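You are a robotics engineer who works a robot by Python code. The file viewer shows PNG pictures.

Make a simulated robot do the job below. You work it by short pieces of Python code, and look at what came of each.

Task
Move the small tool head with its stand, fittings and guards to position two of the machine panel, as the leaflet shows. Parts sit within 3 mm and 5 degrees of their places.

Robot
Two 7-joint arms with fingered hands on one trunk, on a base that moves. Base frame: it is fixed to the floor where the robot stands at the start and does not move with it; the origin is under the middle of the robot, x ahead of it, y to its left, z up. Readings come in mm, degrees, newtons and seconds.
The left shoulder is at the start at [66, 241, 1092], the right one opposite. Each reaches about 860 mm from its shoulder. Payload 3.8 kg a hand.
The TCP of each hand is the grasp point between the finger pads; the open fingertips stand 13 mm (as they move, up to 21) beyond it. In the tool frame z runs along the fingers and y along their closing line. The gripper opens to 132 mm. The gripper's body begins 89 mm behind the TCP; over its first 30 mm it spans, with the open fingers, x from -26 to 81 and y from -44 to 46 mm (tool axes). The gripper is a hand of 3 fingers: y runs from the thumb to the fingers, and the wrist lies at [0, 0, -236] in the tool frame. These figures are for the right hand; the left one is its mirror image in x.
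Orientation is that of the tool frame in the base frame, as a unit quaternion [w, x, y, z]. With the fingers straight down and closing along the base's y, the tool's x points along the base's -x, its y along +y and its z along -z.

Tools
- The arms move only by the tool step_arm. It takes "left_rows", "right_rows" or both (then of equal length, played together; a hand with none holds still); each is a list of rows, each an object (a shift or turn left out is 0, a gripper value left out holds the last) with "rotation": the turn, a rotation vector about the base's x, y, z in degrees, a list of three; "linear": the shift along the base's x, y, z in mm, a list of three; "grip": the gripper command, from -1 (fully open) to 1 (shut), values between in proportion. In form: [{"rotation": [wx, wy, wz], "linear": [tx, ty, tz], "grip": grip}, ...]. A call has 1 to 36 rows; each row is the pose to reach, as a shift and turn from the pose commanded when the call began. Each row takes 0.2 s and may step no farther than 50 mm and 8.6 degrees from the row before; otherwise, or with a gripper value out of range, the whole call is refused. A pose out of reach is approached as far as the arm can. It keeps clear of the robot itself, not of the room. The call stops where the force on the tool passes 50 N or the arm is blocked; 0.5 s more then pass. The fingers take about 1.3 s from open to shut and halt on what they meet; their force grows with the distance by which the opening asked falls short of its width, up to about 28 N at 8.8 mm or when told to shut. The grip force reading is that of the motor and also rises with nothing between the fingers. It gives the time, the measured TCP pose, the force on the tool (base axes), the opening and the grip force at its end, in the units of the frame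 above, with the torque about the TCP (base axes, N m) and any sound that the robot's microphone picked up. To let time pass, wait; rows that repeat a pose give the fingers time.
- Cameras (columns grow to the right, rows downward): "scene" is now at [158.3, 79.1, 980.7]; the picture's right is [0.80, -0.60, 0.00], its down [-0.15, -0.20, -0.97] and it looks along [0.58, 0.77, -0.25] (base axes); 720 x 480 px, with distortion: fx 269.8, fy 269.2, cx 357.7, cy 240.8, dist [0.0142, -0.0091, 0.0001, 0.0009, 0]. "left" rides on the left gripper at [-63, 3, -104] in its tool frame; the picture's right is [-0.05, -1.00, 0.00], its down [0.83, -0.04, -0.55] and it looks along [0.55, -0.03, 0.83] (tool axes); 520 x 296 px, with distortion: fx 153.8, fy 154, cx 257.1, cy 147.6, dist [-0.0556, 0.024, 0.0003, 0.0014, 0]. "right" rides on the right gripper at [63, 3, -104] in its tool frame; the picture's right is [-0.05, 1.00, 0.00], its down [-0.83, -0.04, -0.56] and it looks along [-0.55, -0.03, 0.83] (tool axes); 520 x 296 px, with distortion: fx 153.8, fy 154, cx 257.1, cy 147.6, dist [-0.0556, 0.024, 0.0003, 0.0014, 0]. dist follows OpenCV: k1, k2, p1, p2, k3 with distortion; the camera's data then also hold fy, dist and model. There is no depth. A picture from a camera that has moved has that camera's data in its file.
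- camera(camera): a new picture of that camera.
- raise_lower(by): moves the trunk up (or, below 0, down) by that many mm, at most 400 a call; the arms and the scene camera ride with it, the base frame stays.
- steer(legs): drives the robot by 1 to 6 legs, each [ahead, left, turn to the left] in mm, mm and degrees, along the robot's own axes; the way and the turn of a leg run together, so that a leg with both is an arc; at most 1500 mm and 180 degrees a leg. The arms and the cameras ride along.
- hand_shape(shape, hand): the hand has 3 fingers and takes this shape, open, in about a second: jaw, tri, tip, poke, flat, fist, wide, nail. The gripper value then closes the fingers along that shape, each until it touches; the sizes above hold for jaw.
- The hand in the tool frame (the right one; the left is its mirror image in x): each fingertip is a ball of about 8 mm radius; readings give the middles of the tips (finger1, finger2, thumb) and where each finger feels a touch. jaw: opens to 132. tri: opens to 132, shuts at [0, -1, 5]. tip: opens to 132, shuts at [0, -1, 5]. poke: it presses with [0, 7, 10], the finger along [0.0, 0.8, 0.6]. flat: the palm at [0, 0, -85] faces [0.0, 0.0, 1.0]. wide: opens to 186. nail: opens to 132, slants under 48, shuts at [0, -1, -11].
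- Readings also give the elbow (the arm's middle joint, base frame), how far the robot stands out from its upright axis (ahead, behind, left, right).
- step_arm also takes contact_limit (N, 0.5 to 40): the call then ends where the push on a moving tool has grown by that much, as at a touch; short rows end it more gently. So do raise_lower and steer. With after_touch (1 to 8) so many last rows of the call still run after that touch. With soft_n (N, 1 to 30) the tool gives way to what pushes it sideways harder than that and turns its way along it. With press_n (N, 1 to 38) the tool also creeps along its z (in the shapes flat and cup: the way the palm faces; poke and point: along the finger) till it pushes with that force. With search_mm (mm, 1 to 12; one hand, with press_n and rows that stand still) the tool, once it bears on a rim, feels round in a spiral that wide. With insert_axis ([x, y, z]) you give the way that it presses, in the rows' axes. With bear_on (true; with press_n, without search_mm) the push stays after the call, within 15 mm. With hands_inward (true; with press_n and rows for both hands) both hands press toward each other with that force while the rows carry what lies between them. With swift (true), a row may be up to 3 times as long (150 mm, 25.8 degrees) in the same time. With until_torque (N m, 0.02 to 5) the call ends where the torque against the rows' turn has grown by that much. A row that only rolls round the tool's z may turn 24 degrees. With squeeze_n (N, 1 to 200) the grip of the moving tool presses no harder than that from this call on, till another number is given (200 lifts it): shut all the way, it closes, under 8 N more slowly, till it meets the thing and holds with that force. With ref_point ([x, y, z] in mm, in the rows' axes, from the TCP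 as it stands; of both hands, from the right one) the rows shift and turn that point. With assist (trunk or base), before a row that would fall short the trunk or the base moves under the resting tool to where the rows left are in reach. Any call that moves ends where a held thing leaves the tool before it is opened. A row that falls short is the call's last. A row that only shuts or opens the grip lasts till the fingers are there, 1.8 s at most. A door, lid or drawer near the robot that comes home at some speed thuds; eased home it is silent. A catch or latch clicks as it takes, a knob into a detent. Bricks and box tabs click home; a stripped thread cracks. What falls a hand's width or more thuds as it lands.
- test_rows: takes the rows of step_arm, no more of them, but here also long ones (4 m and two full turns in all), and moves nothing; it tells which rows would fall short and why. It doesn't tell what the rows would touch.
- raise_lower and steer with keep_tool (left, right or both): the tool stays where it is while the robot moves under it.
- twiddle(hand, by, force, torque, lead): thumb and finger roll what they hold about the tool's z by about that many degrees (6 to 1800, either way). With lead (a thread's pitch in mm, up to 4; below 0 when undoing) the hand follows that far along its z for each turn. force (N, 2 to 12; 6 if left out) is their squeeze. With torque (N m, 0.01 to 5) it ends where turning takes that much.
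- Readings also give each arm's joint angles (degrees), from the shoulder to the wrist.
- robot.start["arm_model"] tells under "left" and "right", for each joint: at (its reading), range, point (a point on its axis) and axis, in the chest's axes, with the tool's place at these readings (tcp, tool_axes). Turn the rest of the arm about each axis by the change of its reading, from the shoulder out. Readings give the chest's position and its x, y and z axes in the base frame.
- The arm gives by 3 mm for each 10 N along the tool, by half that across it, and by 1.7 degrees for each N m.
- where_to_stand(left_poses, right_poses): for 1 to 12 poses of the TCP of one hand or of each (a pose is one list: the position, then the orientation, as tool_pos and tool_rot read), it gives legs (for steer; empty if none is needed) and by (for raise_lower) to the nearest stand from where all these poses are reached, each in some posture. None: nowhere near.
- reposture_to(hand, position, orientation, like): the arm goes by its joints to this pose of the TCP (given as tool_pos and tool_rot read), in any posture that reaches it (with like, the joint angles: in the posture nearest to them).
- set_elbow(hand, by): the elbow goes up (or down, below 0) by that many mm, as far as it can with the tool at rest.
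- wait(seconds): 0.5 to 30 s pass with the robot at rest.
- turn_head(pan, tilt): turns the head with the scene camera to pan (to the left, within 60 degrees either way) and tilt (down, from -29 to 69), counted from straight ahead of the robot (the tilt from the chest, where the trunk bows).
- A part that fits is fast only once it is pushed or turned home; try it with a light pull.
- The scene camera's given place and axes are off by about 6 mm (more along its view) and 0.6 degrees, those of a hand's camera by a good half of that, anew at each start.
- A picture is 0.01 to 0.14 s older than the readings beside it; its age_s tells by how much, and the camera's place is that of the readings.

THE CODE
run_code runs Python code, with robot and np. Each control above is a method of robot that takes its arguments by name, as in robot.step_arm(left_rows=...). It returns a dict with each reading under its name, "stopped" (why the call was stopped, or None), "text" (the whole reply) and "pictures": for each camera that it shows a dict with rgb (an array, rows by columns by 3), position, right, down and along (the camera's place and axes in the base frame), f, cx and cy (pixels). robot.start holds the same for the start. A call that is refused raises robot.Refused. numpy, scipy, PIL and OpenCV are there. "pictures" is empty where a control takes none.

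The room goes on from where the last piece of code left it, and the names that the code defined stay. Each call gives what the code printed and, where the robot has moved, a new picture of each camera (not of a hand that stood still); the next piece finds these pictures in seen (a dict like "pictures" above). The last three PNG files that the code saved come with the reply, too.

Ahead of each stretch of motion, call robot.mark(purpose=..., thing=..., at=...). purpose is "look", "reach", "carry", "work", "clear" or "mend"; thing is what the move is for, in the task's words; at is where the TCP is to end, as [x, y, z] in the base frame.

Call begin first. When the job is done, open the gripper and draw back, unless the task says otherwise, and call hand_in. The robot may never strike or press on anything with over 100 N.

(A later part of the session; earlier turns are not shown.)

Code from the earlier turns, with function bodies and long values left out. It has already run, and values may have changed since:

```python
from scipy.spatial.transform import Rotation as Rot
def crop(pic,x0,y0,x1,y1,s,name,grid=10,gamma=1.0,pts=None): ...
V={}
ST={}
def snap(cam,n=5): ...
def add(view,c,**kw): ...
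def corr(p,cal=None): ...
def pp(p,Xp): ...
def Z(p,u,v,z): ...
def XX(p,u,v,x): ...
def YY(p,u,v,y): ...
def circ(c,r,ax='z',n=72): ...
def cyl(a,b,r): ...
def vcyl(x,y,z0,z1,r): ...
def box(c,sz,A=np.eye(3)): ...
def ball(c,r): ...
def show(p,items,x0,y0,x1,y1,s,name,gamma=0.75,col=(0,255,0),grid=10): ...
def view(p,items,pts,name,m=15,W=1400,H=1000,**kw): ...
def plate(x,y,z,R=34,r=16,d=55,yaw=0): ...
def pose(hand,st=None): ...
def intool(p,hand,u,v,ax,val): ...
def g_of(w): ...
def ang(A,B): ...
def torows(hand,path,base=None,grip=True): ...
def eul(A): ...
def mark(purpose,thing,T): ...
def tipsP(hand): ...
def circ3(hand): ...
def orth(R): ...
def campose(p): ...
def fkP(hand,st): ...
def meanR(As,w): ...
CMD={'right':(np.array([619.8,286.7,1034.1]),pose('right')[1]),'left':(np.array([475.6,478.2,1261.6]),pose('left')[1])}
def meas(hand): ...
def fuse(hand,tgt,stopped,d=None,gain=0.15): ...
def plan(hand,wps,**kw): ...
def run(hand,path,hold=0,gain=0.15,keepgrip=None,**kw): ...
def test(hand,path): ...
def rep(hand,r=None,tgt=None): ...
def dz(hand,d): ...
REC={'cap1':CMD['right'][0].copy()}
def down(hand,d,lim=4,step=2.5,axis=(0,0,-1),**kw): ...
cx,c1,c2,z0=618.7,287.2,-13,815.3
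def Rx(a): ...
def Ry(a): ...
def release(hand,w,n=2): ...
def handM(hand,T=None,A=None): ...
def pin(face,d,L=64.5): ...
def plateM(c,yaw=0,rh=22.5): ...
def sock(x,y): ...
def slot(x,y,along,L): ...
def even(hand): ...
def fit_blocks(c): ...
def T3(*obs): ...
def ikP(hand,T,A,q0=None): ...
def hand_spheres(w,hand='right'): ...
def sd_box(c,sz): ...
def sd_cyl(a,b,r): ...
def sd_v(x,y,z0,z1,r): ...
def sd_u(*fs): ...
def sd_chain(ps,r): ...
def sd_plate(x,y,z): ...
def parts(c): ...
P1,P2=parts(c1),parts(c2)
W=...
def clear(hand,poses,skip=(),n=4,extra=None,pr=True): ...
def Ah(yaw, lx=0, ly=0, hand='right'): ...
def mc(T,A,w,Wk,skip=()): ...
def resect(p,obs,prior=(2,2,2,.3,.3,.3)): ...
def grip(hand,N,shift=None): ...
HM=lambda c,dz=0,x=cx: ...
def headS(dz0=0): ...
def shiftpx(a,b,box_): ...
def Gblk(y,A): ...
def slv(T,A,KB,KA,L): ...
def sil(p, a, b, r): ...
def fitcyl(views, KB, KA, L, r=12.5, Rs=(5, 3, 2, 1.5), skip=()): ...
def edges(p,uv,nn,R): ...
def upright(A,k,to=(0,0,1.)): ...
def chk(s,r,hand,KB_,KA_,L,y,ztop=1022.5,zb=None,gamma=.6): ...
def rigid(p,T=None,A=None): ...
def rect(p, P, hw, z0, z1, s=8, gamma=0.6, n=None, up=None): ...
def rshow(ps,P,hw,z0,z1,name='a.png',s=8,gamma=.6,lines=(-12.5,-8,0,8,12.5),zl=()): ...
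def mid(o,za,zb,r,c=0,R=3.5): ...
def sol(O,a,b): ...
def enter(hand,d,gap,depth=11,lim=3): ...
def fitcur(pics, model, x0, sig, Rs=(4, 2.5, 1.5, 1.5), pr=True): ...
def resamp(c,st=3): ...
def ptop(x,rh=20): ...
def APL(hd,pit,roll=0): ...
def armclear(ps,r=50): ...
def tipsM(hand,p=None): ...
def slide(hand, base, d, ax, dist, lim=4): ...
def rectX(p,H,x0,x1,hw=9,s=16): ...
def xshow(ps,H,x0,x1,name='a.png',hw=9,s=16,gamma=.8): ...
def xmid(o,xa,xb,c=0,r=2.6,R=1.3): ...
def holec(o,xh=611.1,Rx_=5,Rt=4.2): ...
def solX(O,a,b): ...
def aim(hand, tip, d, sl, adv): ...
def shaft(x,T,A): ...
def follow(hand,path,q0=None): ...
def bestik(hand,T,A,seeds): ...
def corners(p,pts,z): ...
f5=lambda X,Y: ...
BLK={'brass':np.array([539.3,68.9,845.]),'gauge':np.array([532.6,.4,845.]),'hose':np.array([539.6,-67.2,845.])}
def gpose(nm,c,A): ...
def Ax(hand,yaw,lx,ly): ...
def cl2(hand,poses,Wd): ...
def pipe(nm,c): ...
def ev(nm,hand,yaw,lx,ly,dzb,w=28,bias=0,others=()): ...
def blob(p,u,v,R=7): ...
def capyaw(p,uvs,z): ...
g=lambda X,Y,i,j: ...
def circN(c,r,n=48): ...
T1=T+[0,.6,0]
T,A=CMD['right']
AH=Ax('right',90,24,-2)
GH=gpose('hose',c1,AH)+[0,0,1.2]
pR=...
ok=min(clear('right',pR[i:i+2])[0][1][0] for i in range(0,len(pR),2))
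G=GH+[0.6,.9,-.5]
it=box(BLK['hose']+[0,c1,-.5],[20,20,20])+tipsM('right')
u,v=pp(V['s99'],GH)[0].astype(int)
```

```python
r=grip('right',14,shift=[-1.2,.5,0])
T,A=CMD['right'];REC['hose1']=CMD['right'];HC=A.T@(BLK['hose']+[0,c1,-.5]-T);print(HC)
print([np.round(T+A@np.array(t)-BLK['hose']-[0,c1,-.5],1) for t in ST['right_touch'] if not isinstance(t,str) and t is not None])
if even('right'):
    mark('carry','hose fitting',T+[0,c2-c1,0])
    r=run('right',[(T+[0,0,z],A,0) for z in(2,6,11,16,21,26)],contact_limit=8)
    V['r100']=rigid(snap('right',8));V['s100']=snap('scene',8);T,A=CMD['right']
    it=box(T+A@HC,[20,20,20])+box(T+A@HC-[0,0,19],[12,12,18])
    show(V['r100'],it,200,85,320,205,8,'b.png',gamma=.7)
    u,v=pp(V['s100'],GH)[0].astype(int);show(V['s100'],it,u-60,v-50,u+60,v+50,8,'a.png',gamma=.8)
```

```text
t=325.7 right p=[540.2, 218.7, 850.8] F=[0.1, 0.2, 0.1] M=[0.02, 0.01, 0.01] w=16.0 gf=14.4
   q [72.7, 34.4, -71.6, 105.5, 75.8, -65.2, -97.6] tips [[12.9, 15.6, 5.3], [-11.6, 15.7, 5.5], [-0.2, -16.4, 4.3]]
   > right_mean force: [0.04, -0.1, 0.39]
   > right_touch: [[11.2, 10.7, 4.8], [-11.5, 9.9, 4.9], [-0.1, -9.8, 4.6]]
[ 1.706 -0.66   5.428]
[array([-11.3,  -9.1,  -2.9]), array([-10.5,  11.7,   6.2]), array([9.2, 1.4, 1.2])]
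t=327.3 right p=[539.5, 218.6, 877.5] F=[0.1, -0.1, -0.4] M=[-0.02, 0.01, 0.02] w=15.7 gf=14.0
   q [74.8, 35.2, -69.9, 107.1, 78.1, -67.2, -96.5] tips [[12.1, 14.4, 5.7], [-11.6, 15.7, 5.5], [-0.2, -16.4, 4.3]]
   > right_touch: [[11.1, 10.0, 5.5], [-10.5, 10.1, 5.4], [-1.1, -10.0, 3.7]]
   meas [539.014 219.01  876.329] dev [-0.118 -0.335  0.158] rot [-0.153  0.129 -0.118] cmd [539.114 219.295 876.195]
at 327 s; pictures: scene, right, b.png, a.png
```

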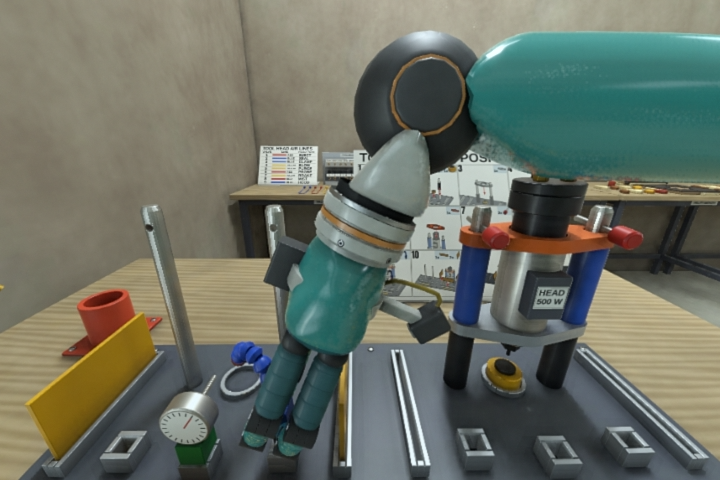

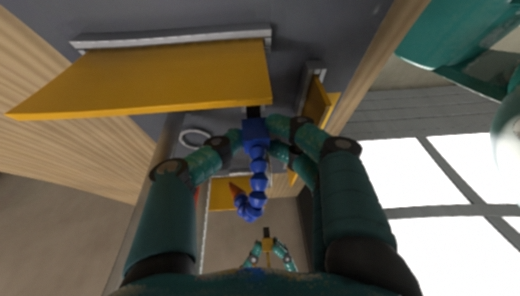

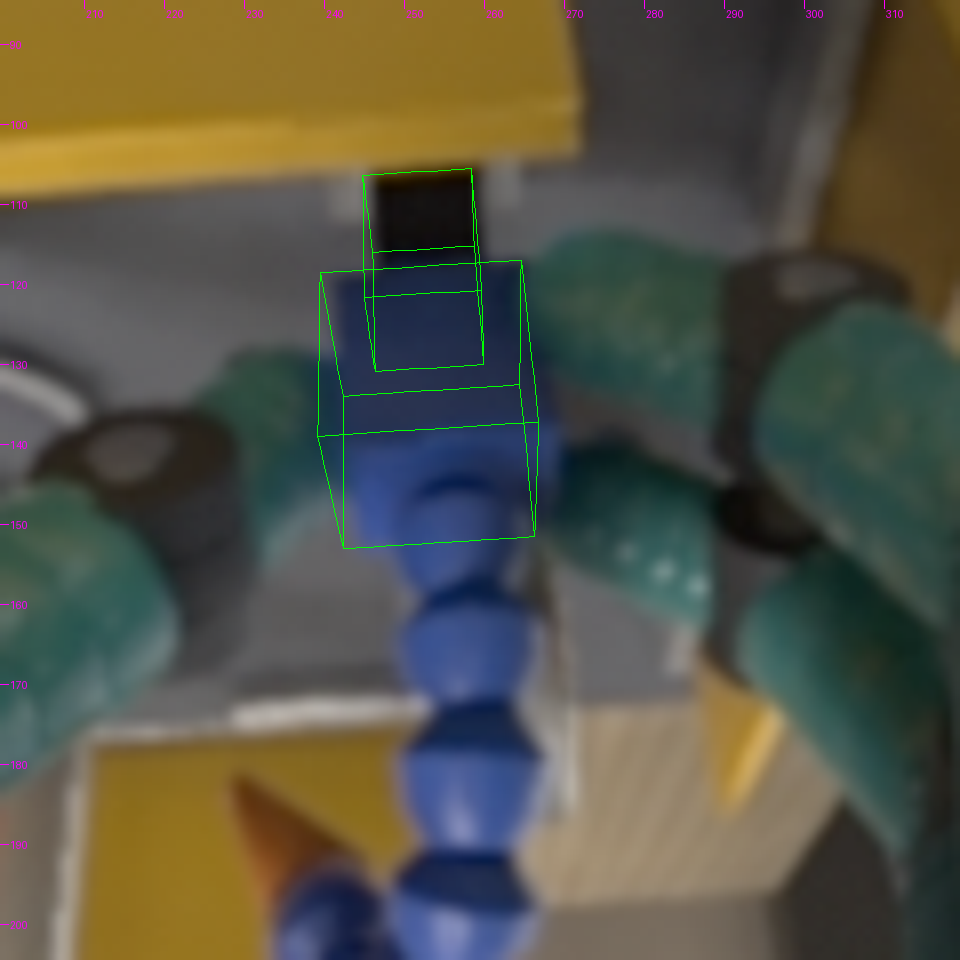

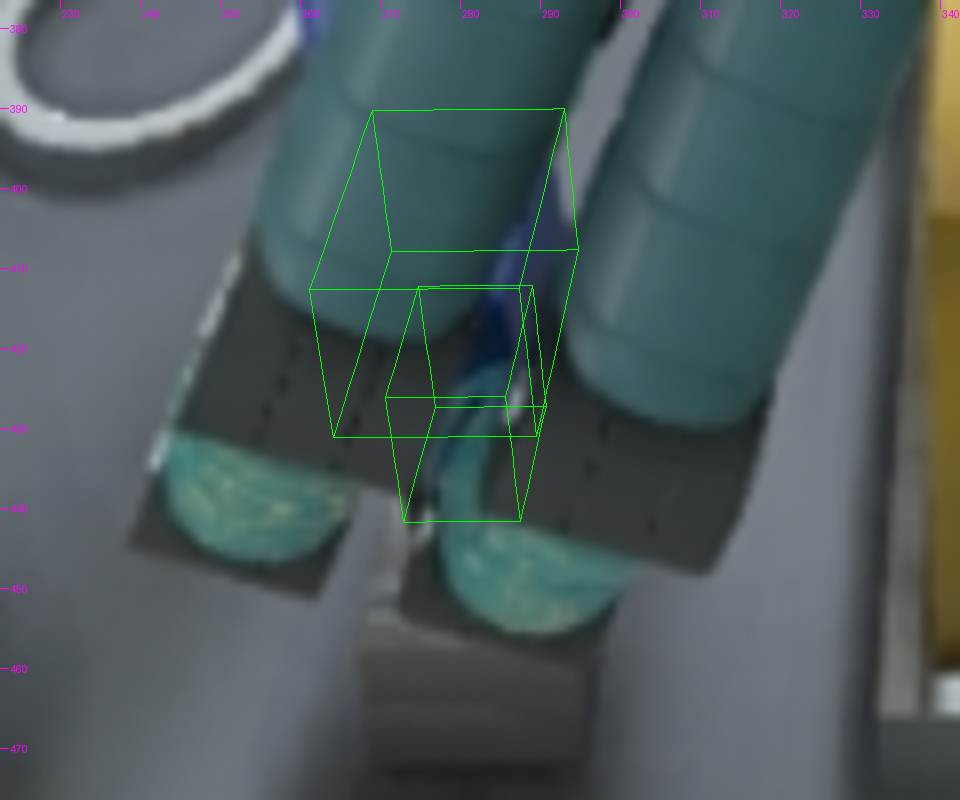

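```python
W.pop('hose');T,A=CMD['right']
HC2=HC+A.T@[-1.3,0,0];AH2=Ry(-1.2)@A   # counter-lean
print(np.degrees(Rot.from_matrix(AH2@A.T).as_rotvec()))
SR2=np.array([538.5,c2-68.4,866.5]);Tins=SR2-AH2@HC2;print(Tins)
heldH=np.array([(*(HC2+A.T@np.array(d_,float)),r_) for d_,r_ in(((0,0,0),12),((0,0,-12),8),((0,0,-22),7),((0,1,30),7.5),((6,8,44),7.5),((15,21,51),7.5),((22,32,40),7.5),((28,39,24),5))])
path=plan('right',[((530,T[1],942),A,None,32),((508,90,945),AH2,None,40),((506,-70,915),AH2,None,40),(Tins+[-3,0,10],AH2,None,12),(Tins,AH2)],v=36,acc=10)
ok=min(clear('right',[(p[0],p[1],18) for p in path[i:i+3]],extra=heldH)[0][1][0] for i in range(0,len(path),3))
test('right',path+[(Tins+[0,0,-22],AH2,0)])
F=follow('right',path);print([ (round(f[2]),armclear(f[3])[0]) for f in F[::3]])
```

```text
[-0.   1.2  0. ]
[539.452 -82.053 872.153]
  clear: sock1 14.3 (held), guardF 19.5 (finger0), post1R 21.4 (thumb1), gauge 27.3 (held)
  clear: guardR 19.1 (held), pinL 36.2 (body), post1R 39.7 (thumb1), guardF 54.7 (held)
  clear: head 11.6 (thumb1), pinL 15.9 (thumb2), orange 26.1 (thumb2), cap 31.5 (body)
  clear: head 9.3 (thumb1), pinR 23.6 (body), orange 24.8 (thumb2), blueR 34.5 (thumb1)
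  clear: sock2 8.7 (held), grey 16.3 (thumb1), blueR 17.4 (thumb1), post2R 21.9 (thumb1)
  clear: sock2 3.5 (held), grey 13.4 (thumb1), blueR 16.3 (thumb1), post2R 20.8 (thumb1)
17 rows: every row is in reach
[(36, ('cap', 17.0)), (30, ('cap', 52.0)), (19, ('cap', 71.0)), (17, ('cap', 83.0)), (24, ('pinR', 104.0)), (30, ('pinR', 85.0))]
at 327 s; pictures: scene
```

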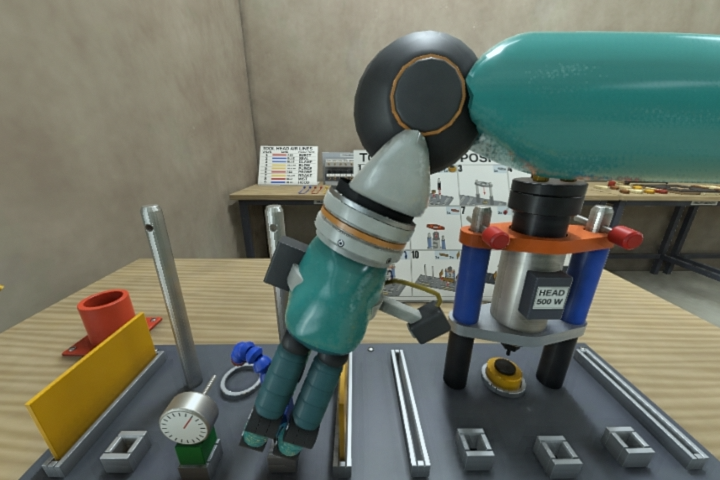

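```python
path=plan('right',[((528,T[1],942),A,None,32),((499,90,945),AH2,None,40),((499,-75,912),AH2,None,36),(Tins+[-3,0,10],AH2,None,12),(Tins,AH2)],v=36,acc=10)
clear('right',[(p[0],p[1],18) for p in path[3:-4]],extra=heldH);test('right',path)
r=run('right',path,hold=1)
V['r101']=rigid(snap('right',8));V['s101']=snap('scene',8);T,A=CMD['right']
def sock2(x,y): return box([x,y,834],[22.6,22.6,0])+box([x,y,834],[14,14,0])
def fitM(c): return box(c,[20,20,20])+box(np.array(c)-[0,0,19],[12,12,18])
it=fitM(T+A@HC2)+sock2(538.5,c2-68.4)
show(V['r101'],it,215,75,300,165,11,'b.png',gamma=.7)
crop(V['r101'],215,75,300,165,11,'c.png',gamma=.7)
u,v=pp(V['s101'],[538.5,c2-68.4,845])[0].astype(int);show(V['s101'],it,u-50,v-45,u+55,v+45,9,'a.png',gamma=.8)
```

```text
clear: head 17.2 (thumb1), guardR 21.1 (held), pinL 24.7 (thumb2), pinR 30.8 (body)
17 rows: every row is in reach
t=331.2 right p=[540.1, -82.8, 871.8] F=[-0.4, 0.1, -0.5] M=[0.01, -0.0, 0.01] w=16.2 gf=14.5
   q [53.4, 79.7, -58.3, 114.2, 101.4, -62.9, -140.6] tips [[12.1, 14.4, 5.7], [-11.5, 15.6, 5.6], [-0.2, -16.4, 4.3]]
   > right_touch: [[11.5, 10.2, 5.1], [-10.7, 9.9, 4.1], [0.2, -10.3, 4.2]]
   meas [539.525 -81.642 871.191] dev [ 0.072  0.411 -0.962] rot [-0.238 -0.193  0.1  ] cmd [539.463 -81.991 872.009]
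at 331 s; pictures: scene, right, b.png, c.png, a.png
```

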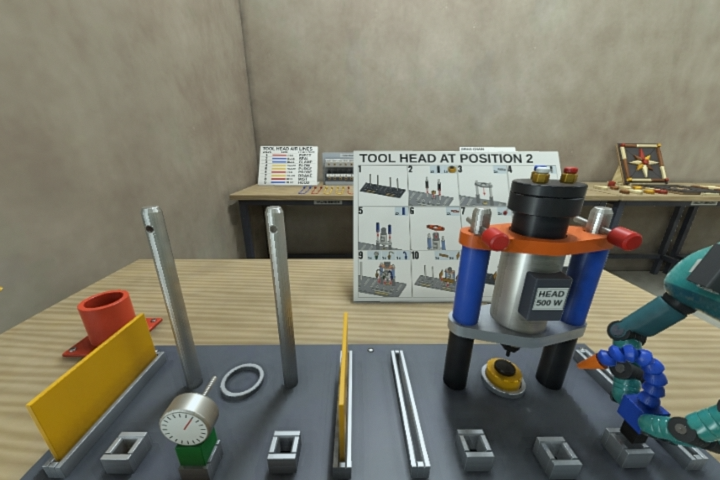

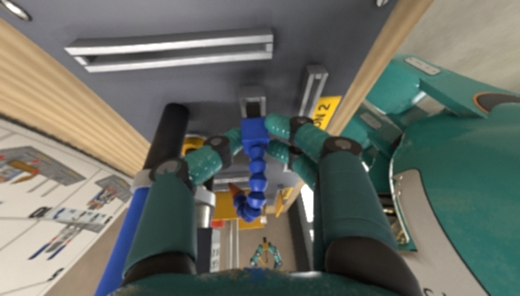

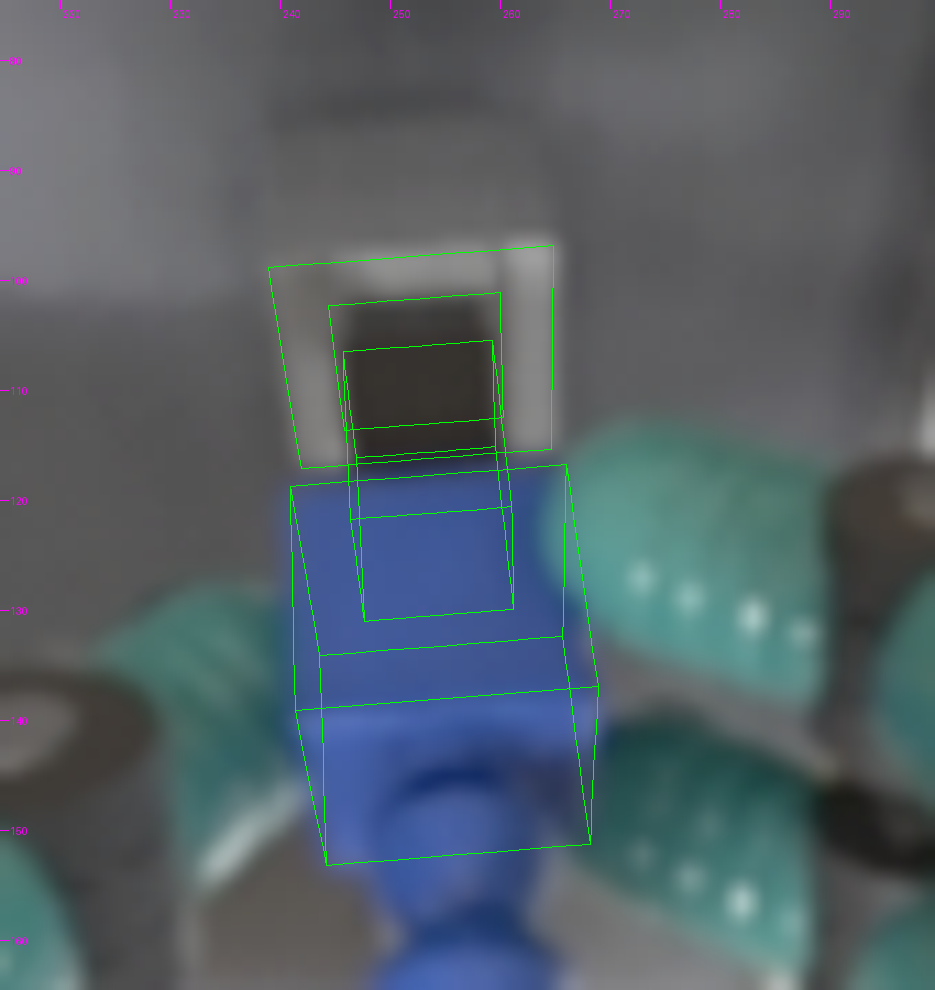

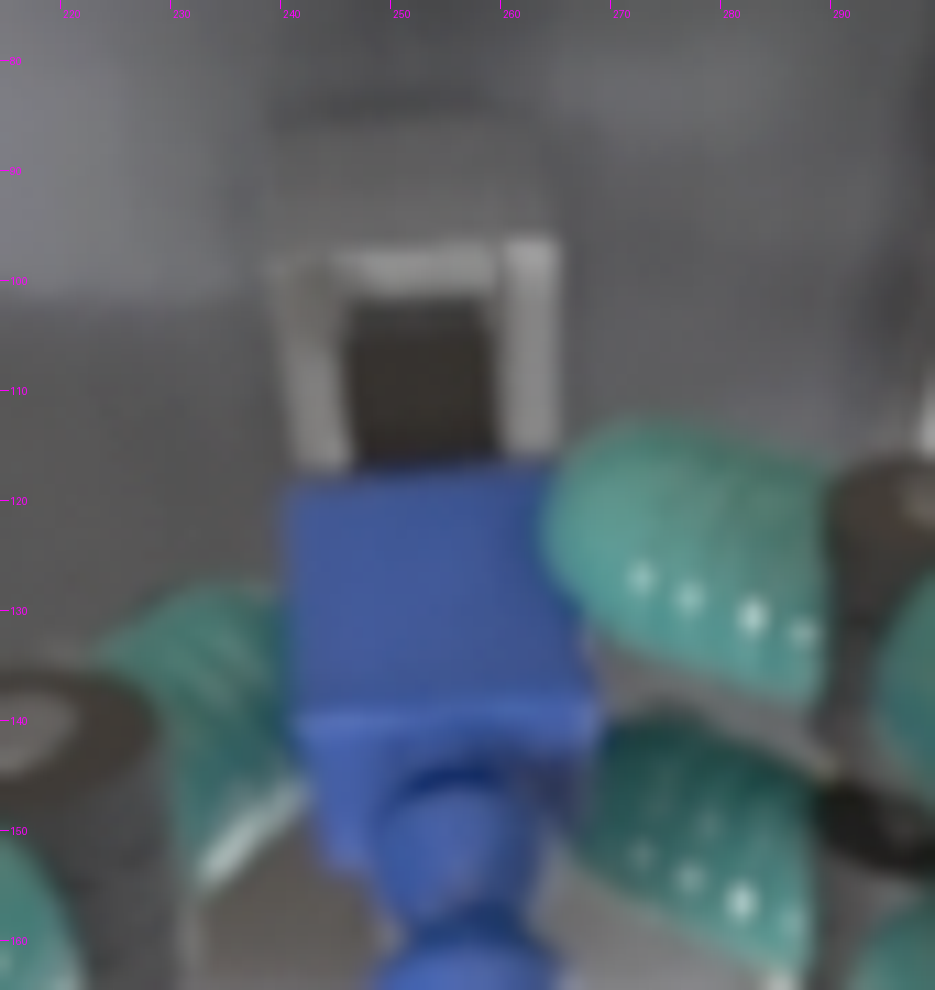

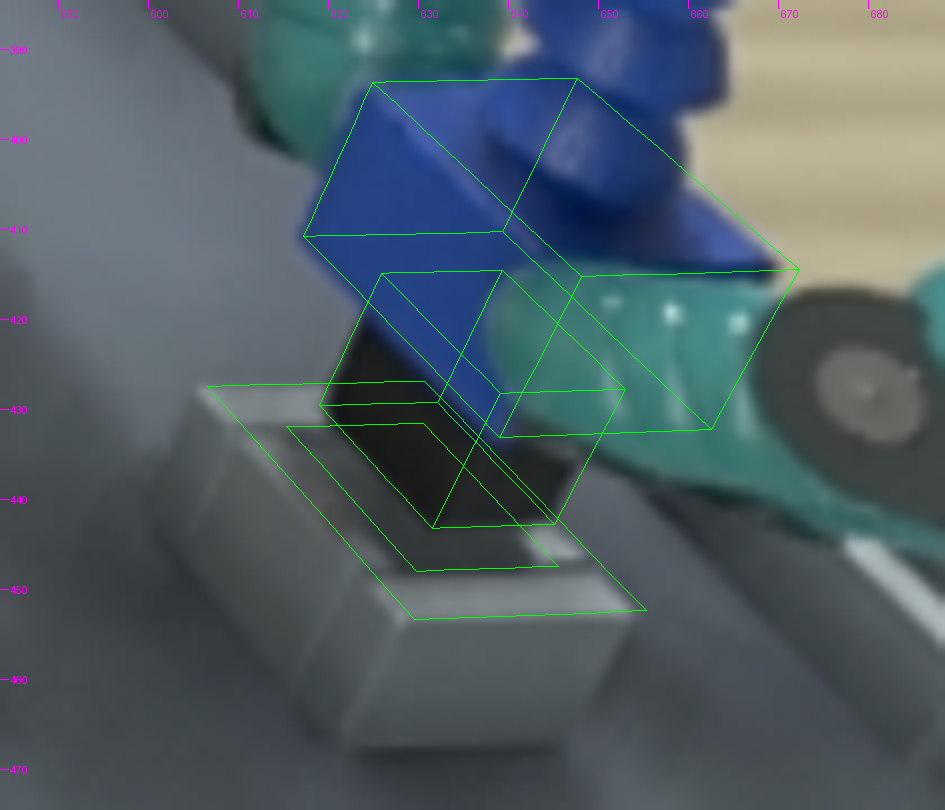

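```python
T,A=CMD['right'];T1=T+[0,.7,0]
r=run('right',[(T1+[0,0,-z],A,0) for z in(1,3,5,7.5,11,15,18.5,21.5,24,26)],contact_limit=3)
V['r102']=rigid(snap('right',8));V['s102']=snap('scene',8);T,A=CMD['right']
it=box([538.5,c2-67.6,844.5],[20,20,20])+sock2(538.5,c2-67.6)
show(V['r102'],it,215,85,300,175,10,'b.png',gamma=.7)
u,v=pp(V['s102'],[538.5,c2-68.4,845])[0].astype(int);show(V['s102'],it,u-50,v-45,u+55,v+45,9,'a.png',gamma=.8)
```

```text
t=333.8 right p=[538.6, -82.0, 851.4] F=[0.9, -0.5, 1.0] M=[0.05, -0.01, 0.01] w=16.4 gf=14.0
   q [51.7, 78.0, -59.2, 113.0, 99.2, -61.4, -141.2] tips [[12.1, 14.4, 5.7], [-11.5, 15.6, 5.6], [-0.2, -16.4, 4.3]]
   STOPPED: stopped in row 10 (right hand): the force on the tool changed by as much as was asked; the commanded pose now lies on the row's line, as far along as the tool got
   > right_touch: [[11.2, 10.6, 5.2], [-10.5, 10.9, 3.5], [0.6, -9.6, 3.7]]
   > stopped in row 10 (right hand): the force on the tool changed by as much as was asked; the commanded pose now lies on the row's line, as far along as the tool got
   meas [538.707 -81.569 850.407] dev [-0.757 -0.278  4.398] rot [-0.11  -0.088  0.211] cmd [539.161 -81.474 850.409]
at 334 s; pictures: scene, right, b.png, a.png
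```

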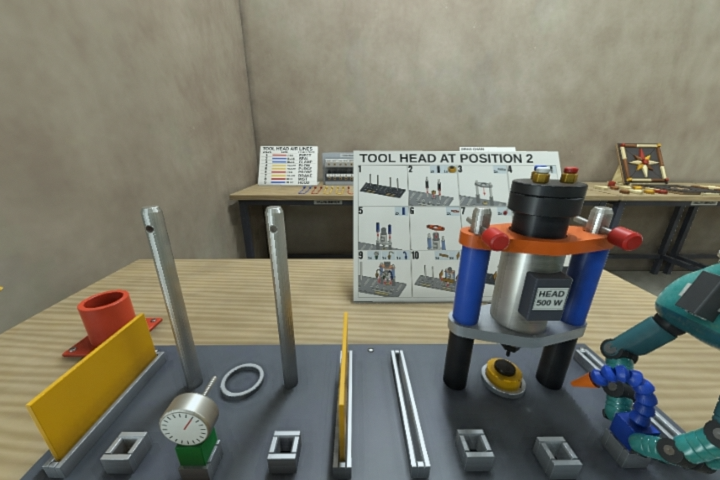

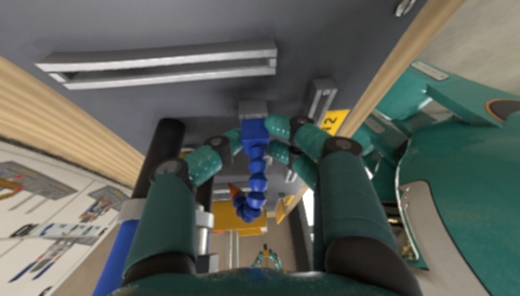

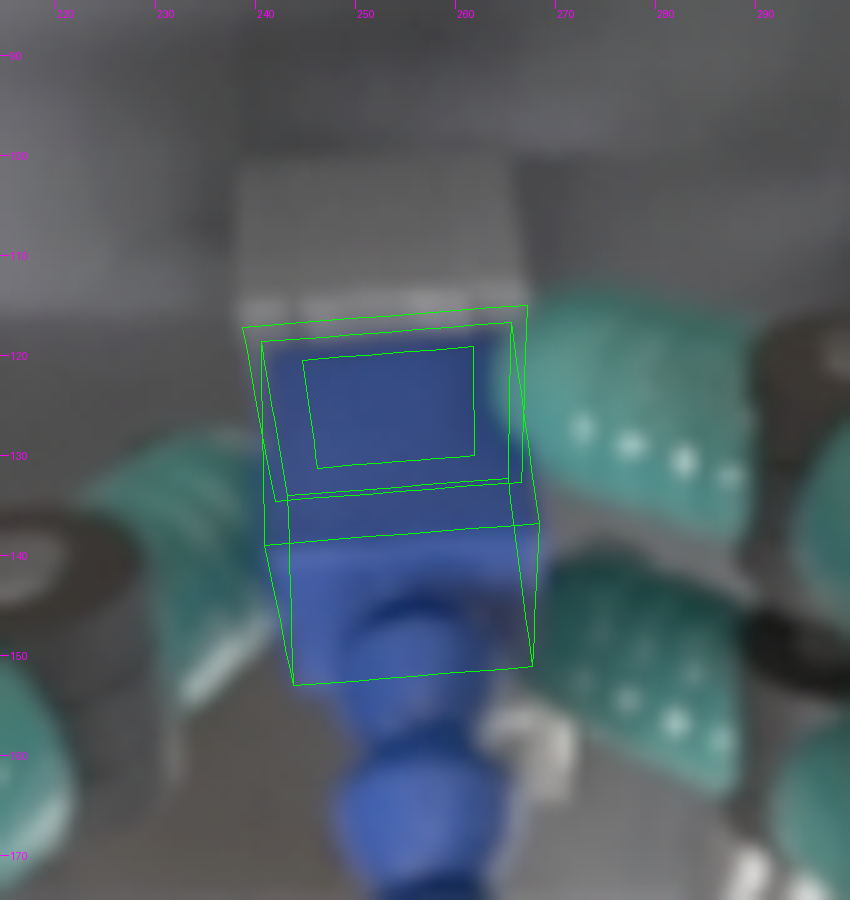

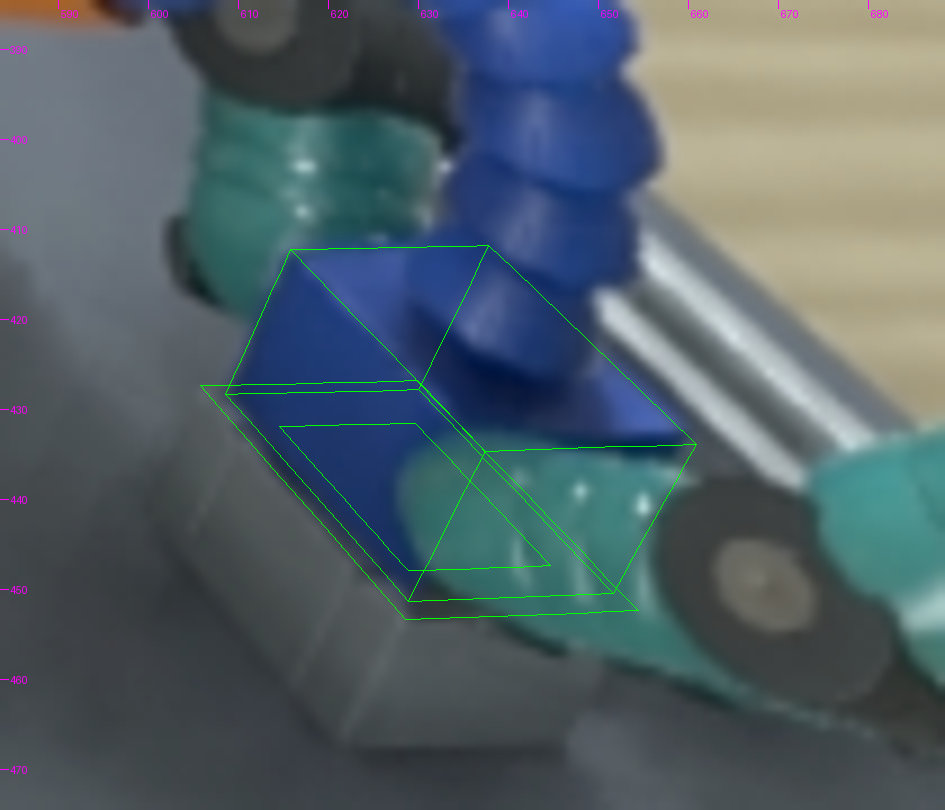

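```python
REC['hose2']=CMD['right'];W['hose']=P2['hose'];T,A=CMD['right']
AG=Ax('right',0,18,0);GG=gpose('gauge',c1,AG)+[0,0,-.5];print(GG)
pR=plan('right',[(T-A[:,2]*62+[-2,0,0],A,29,25),((505,-75,965),meanR([A,AG],[.65,.35]),34,45),((510,150,965),AG,44,50),(GG-AG[:,2]*90,AG,48,35),(GG-AG[:,2]*30,AG,48,10),(GG-AG[:,2]*18,AG,46)],w0=29,v=42,acc=10)
for i in range(0,len(pR),2): clear('right',pR[i:i+2])
clear('right',[(GG-AG[:,2]*s,AG,w) for s,w in((12,43),(6,37),(0,30))])
test('right',pR+[(GG,AG,30)])
F=follow('right',pR);print([ (round(f[2]),armclear(f[3])[0]) for f in F[::2]])
```

```text
[531.148 287.6   848.97 ]
  clear: hose 4.3 (finger0), sock2 10.6 (finger0), grey 13.3 (thumb1), blackR 17.4 (thumb1)
  clear: hose 14.8 (thumb0), blueR 30.3 (thumb1), grey 30.9 (thumb1), pinR 33.7 (box)
  clear: hose 26.8 (nail), pinR 37.3 (thumb1), blueR 42.1 (thumb1), orange 42.7 (thumb1)
  clear: pinR 30.4 (thumb1), hose 43.4 (nail), orange 48.9 (thumb1), blueR 52.9 (thumb1)
  clear: pinR 30.9 (thumb1), head 40.0 (thumb0), orange 51.0 (thumb1), hose 52.5 (nail)
  clear: head 42.6 (thumb0), pinR 49.2 (thumb1), orange 50.1 (thumb1), cap 55.5 (thumb1)
  clear: pinL 53.8 (thumb1), head 57.5 (thumb1), orange 65.4 (thumb1), cap 69.9 (thumb1)
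  clear: guardR 61.1 (nail), pinL 69.4 (thumb1), guardF 79.6 (nail), post1R 88.1 (finger0)
  clear: gauge 45.6 (nail), guardR 52.9 (nail), guardF 63.4 (nail), post1R 82.2 (finger0)
  clear: gauge 29.6 (finger0), guardF 40.8 (nail), guardR 69.9 (nail), slots1 75.5 (nail)
  clear: gauge 6.1 (thumb0), guardF 17.1 (finger0), sock1 39.3 (finger0), slots1 40.8 (nail)
  clear: gauge 5.8 (thumb0), guardF 14.7 (finger0), sock1 24.1 (finger0), slots1 29.7 (finger0)
  clear: gauge 4.6 (thumb0), sock1 6.4 (finger0), guardF 13.8 (finger1), panel 15.1 (nail)
25 rows: every row is in reach
[(31, ('pinR', 78.0)), (30, ('post2R', 112.0)), (22, ('pinR', 138.0)), (13, ('cap', 155.0)), (5, ('cap', 150.0)), (2, ('cap', 143.0)), (4, ('cap', 144.0)), (12, ('cap', 147.0)), (23, ('cap', 151.0)), (35, ('cap', 151.0)), (34, ('cap', 132.0)), (33, ('cap', 111.0))]
at 334 s; pictures: scene
```

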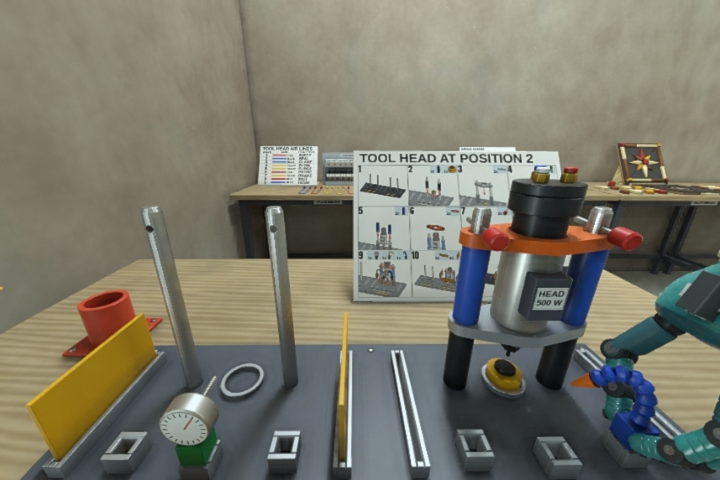

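```python
pR=plan('right',[(T-A[:,2]*62+[-2,0,0],A,29,25),((516,-70,965),Ah(48,8),34,45),((528,130,960),Ah(6,4),44,50),(GG-AG[:,2]*85+[8,0,0],Ah(0,14),48,35),(GG-AG[:,2]*40,AG,48,10),(GG-AG[:,2]*18,AG,46)],w0=29,v=42,acc=10)
ok=min(clear('right',pR[i:i+4])[0][1][0] for i in range(0,len(pR),4))
test('right',pR+[(GG,AG,30)])
F=follow('right',pR);print([ round(f[2]) for f in F[::2]])
if ok>3:
    mark('clear','hose fitting',T-A[:,2]*62)
    release('right',29)
    mark('reach','gauge',GG)
    r=run('right',pR)
    V['r103']=rigid(snap('right',8));V['s103']=snap('scene',8)
    def gaugeM(c): c=np.array(c,float);return box(c,[20,20,20])+cyl(c+[-9,0,29.5],c+[8.5,0,29.5],18)
    it=gaugeM(BLK['gauge']+[0,c1,-.5])+tipsM('right')
    show(V['r103'],it,190,85,330,205,8,'b.png',gamma=.7)
    u,v=pp(V['s103'],GG)[0].astype(int);show(V['s103'],it,u-70,v-65,u+70,v+40,7,'a.png',gamma=.8)
    u,v=pp(V['s103'],[538.5,c2-68.4,865])[0].astype(int);show(V['s103'],box([538.5,c2-67.6,844.5],[20,20,20]),u-75,v-55,u+50,v+55,7,'c.png',gamma=.8)
```

```text
clear: hose 4.3 (finger0), sock2 10.7 (finger0), grey 13.4 (thumb1), blackR 17.5 (thumb1)
  clear: hose 25.2 (thumb0), pinR 29.9 (thumb2), blueR 37.7 (thumb1), orange 39.8 (thumb1)
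  clear: pinR 21.9 (thumb1), head 29.6 (thumb1), orange 34.5 (thumb1), cap 37.3 (body)
  clear: head 32.8 (thumb1), pinL 33.0 (thumb1), orange 37.6 (thumb1), cap 42.7 (thumb1)
  clear: gauge 28.7 (finger0), guardR 40.9 (nail), guardF 44.6 (nail), post1R 69.0 (box)
  clear: gauge 5.6 (thumb0), guardF 14.7 (finger0), sock1 24.1 (finger0), slots1 29.7 (finger0)
25 rows: every row is in reach
[31, 30, 24, 17, 12, 11, 16, 25, 33, 35, 34, 33]
t=335.0 right p=[538.6, -82.0, 851.2] F=[0.5, 0.2, 0.0] M=[-0.01, 0.0, 0.01] w=28.7 gf=0.1
   q [51.7, 78.0, -59.2, 113.0, 99.2, -61.4, -141.2] tips [[11.9, 22.6, 5.1], [-11.6, 21.6, 5.2], [0.0, -23.1, 3.5]]
   > right_mean force: [-0.31, 0.1, 0.77]
t=340.2 right p=[526.9, 288.5, 866.0] F=[0.1, 0.5, -0.1] M=[-0.04, 0.01, 0.0] w=46.3 gf=0.1
   q [88.8, 8.7, -81.4, 97.0, 60.3, -89.5, 16.6] tips [[11.7, 31.0, 6.2], [-12.1, 31.1, 5.5], [0.4, -32.3, 3.4]]
   meas [526.046 288.647 865.316] dev [ 0.461  1.047 -0.773] rot [-0.116 -0.174  0.167] cmd [525.654 287.757 865.973]
at 340 s; pictures: scene, right, b.png, a.png, c.png
```

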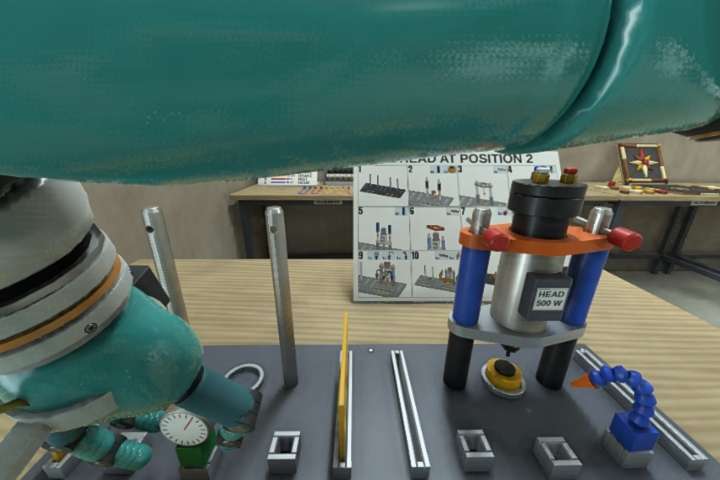

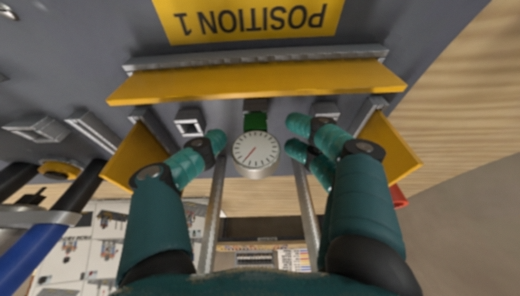

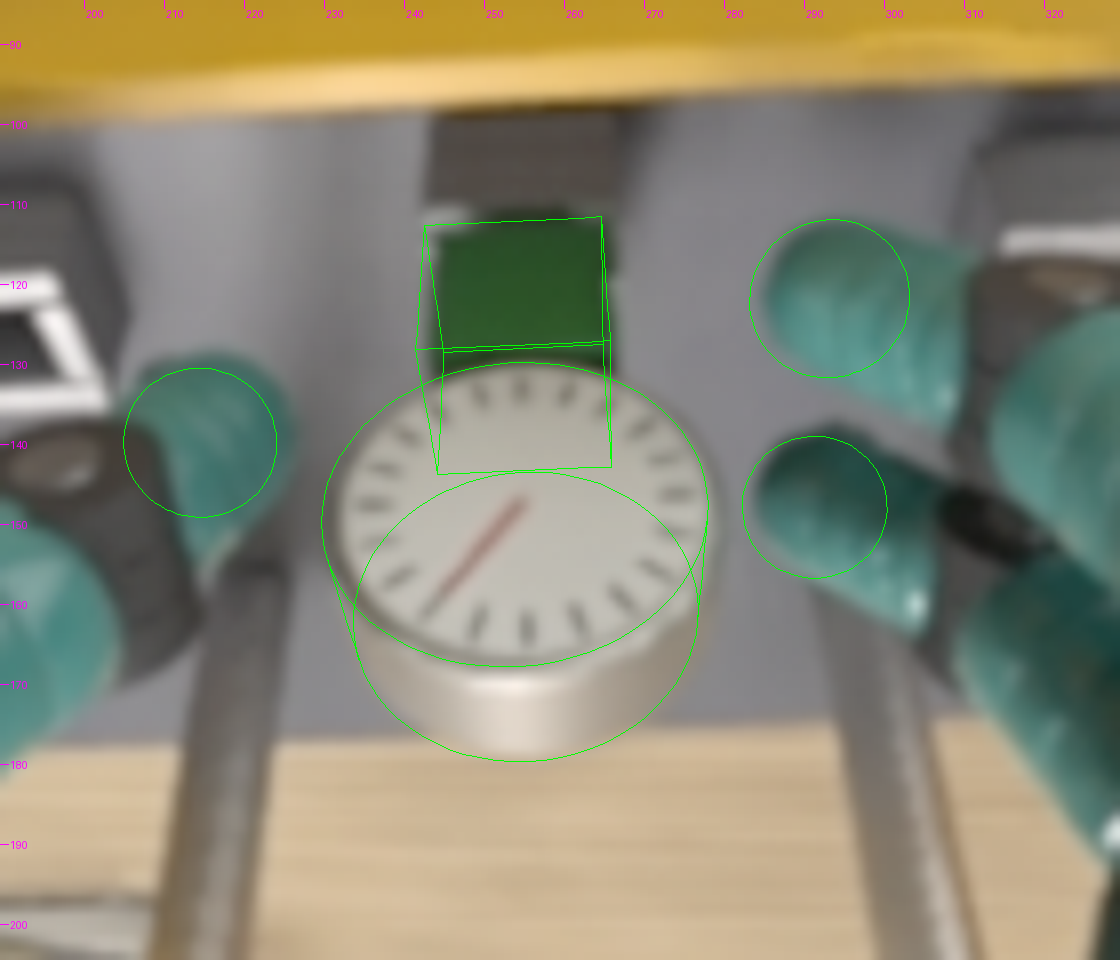

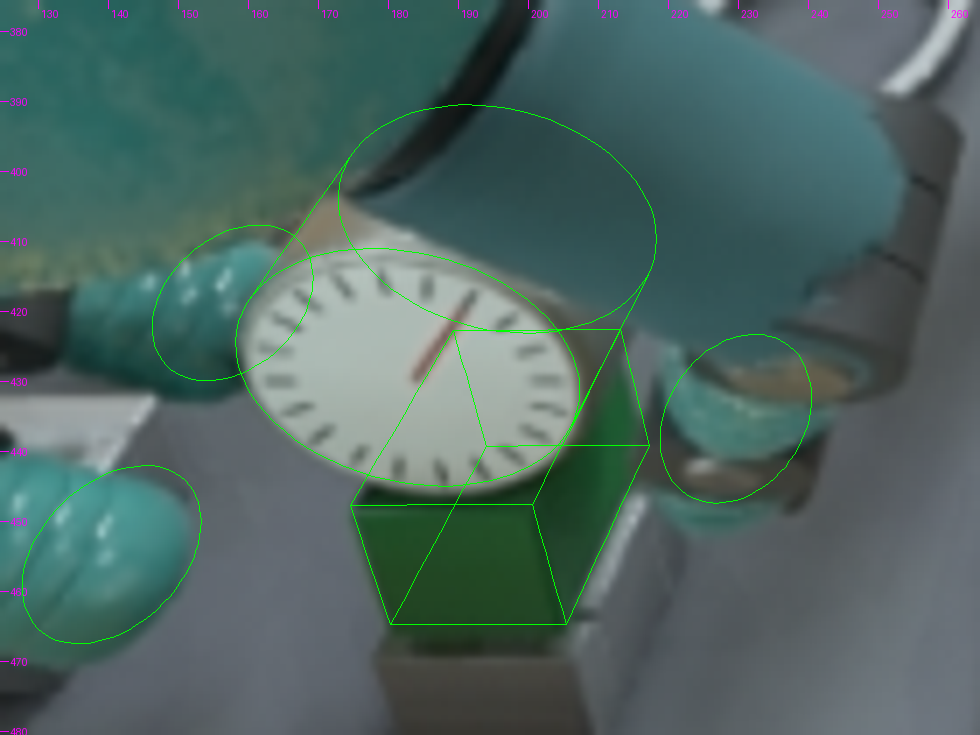

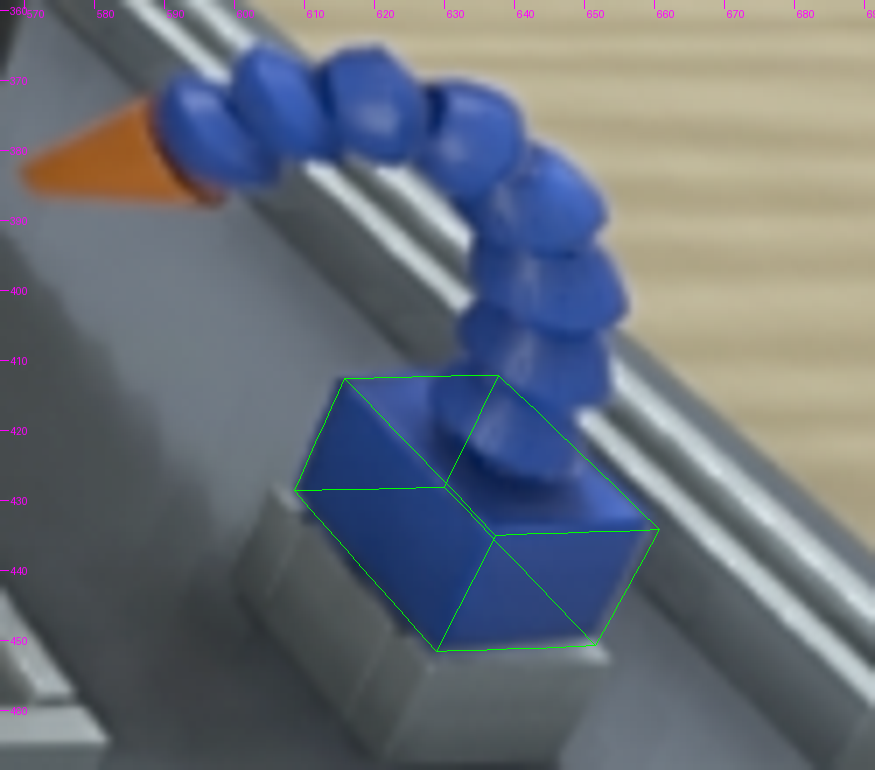

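```python
G=GG+[-.3,-.3,0.2]
r=run('right',[(G-AG[:,2]*s,AG,w) for s,w in((15,45),(11,43),(7,39),(3,34),(0,31))],contact_limit=2)
V['r104']=rigid(snap('right',8))
it=gaugeM(BLK['gauge']+[0,c1,-.5])+tipsM('right')
show(V['r104'],it,190,85,330,205,8,'b.png',gamma=.7)
```

```text
t=341.7 right p=[532.2, 287.0, 848.8] F=[0.1, 1.0, 0.3] M=[0.01, 0.01, 0.0] w=32.3 gf=0.2
   q [87.4, 8.2, -82.9, 94.8, 58.7, -87.6, 15.5] tips [[11.8, 22.1, 4.7], [-12.0, 24.0, 3.5], [0.3, -23.3, 3.4]]
   meas [531.559 287.637 848.186] dev [ 0.712  0.337 -0.984] rot [-0.081 -0.079  0.246] cmd [530.954 287.351 849.022]
at 342 s; pictures: scene, right, b.png
```

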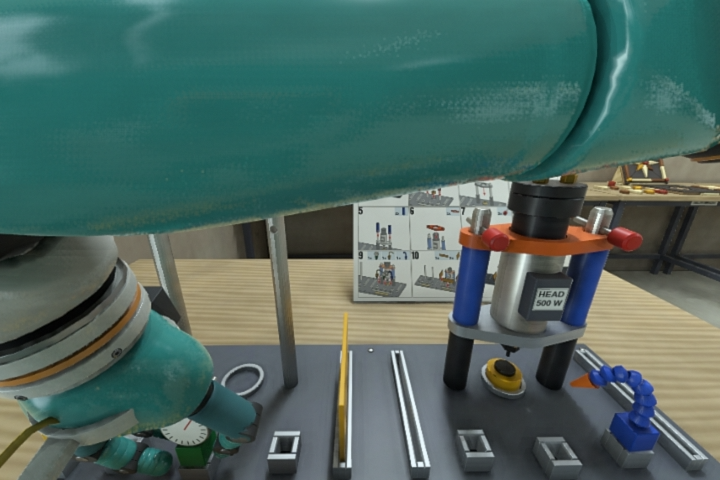

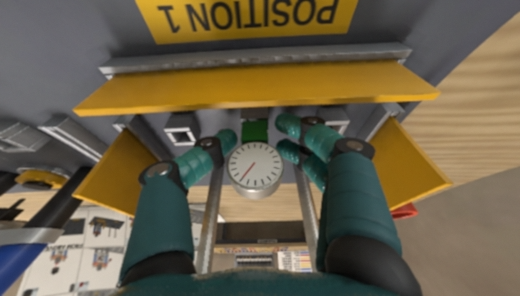

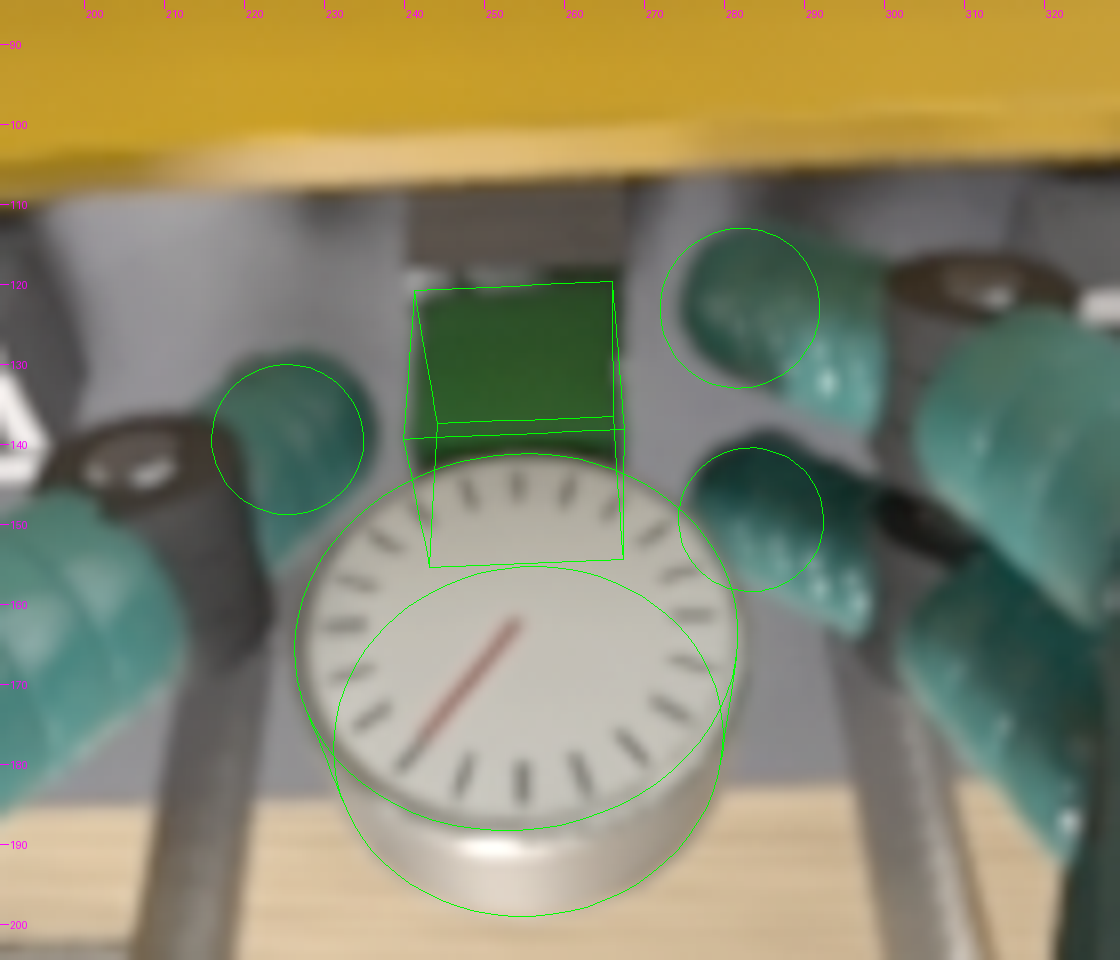

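```python
r=grip('right',14)
T,A=CMD['right'];REC['gauge1']=CMD['right'];GC=A.T@(BLK['gauge']+[0,c1,-.5]-T);print(GC)
print([np.round(T+A@np.array(t)-BLK['gauge']-[0,c1,-.5],1) for t in ST['right_touch'] if not isinstance(t,str) and t is not None])
if even('right'):
    mark('carry','gauge',T+[0,c2-c1,0])
    r=run('right',[(T+[0,0,z],A,0) for z in(2,6,11,16,21,26)],contact_limit=8)
    V['r105']=rigid(snap('right',8));T,A=CMD['right']
    it=gaugeM(T+A@GC)+box(T+A@GC-[0,0,19],[12,12,18])
    show(V['r105'],it,190,85,330,205,8,'b.png',gamma=.7)
```

```text
t=343.1 right p=[532.5, 286.7, 848.7] F=[-0.2, -0.4, -0.1] M=[0.01, -0.02, 0.0] w=16.0 gf=14.0
   q [87.3, 8.3, -82.9, 94.8, 58.7, -87.6, 15.5] tips [[11.8, 15.8, 4.9], [-11.7, 16.0, 5.2], [-0.3, -17.2, 3.3]]
   > right_mean force: [-0.22, 0.1, 0.05]
   > right_touch: [[10.1, 9.9, 5.8], [-10.9, 10.0, 3.4], [-0.6, -9.5, 4.8]]
[-0.167  0.249  4.81 ]
[array([-9.5,  9.6, -4.1]), array([9.8, 9.8, 4.7]), array([ 0.4, -9.7,  0.1])]
t=344.8 right p=[530.3, 286.4, 876.2] F=[-0.1, 0.1, -1.4] M=[0.05, -0.02, -0.01] w=15.6 gf=14.7
   q [89.3, 9.3, -80.3, 96.9, 61.0, -90.1, 15.6] tips [[11.8, 15.8, 4.9], [-11.7, 16.0, 5.2], [-0.3, -17.2, 3.3]]
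   > right_touch: [[11.3, 10.3, 4.3], [-10.5, 9.6, 3.8], [-0.3, -9.8, 4.6]]
   meas [530.435 286.852 875.218] dev [-0.52  -0.499  0.196] rot [-0.057 -0.128  0.234] cmd [530.876 287.276 875.052]
at 345 s; pictures: scene, right, b.png
```

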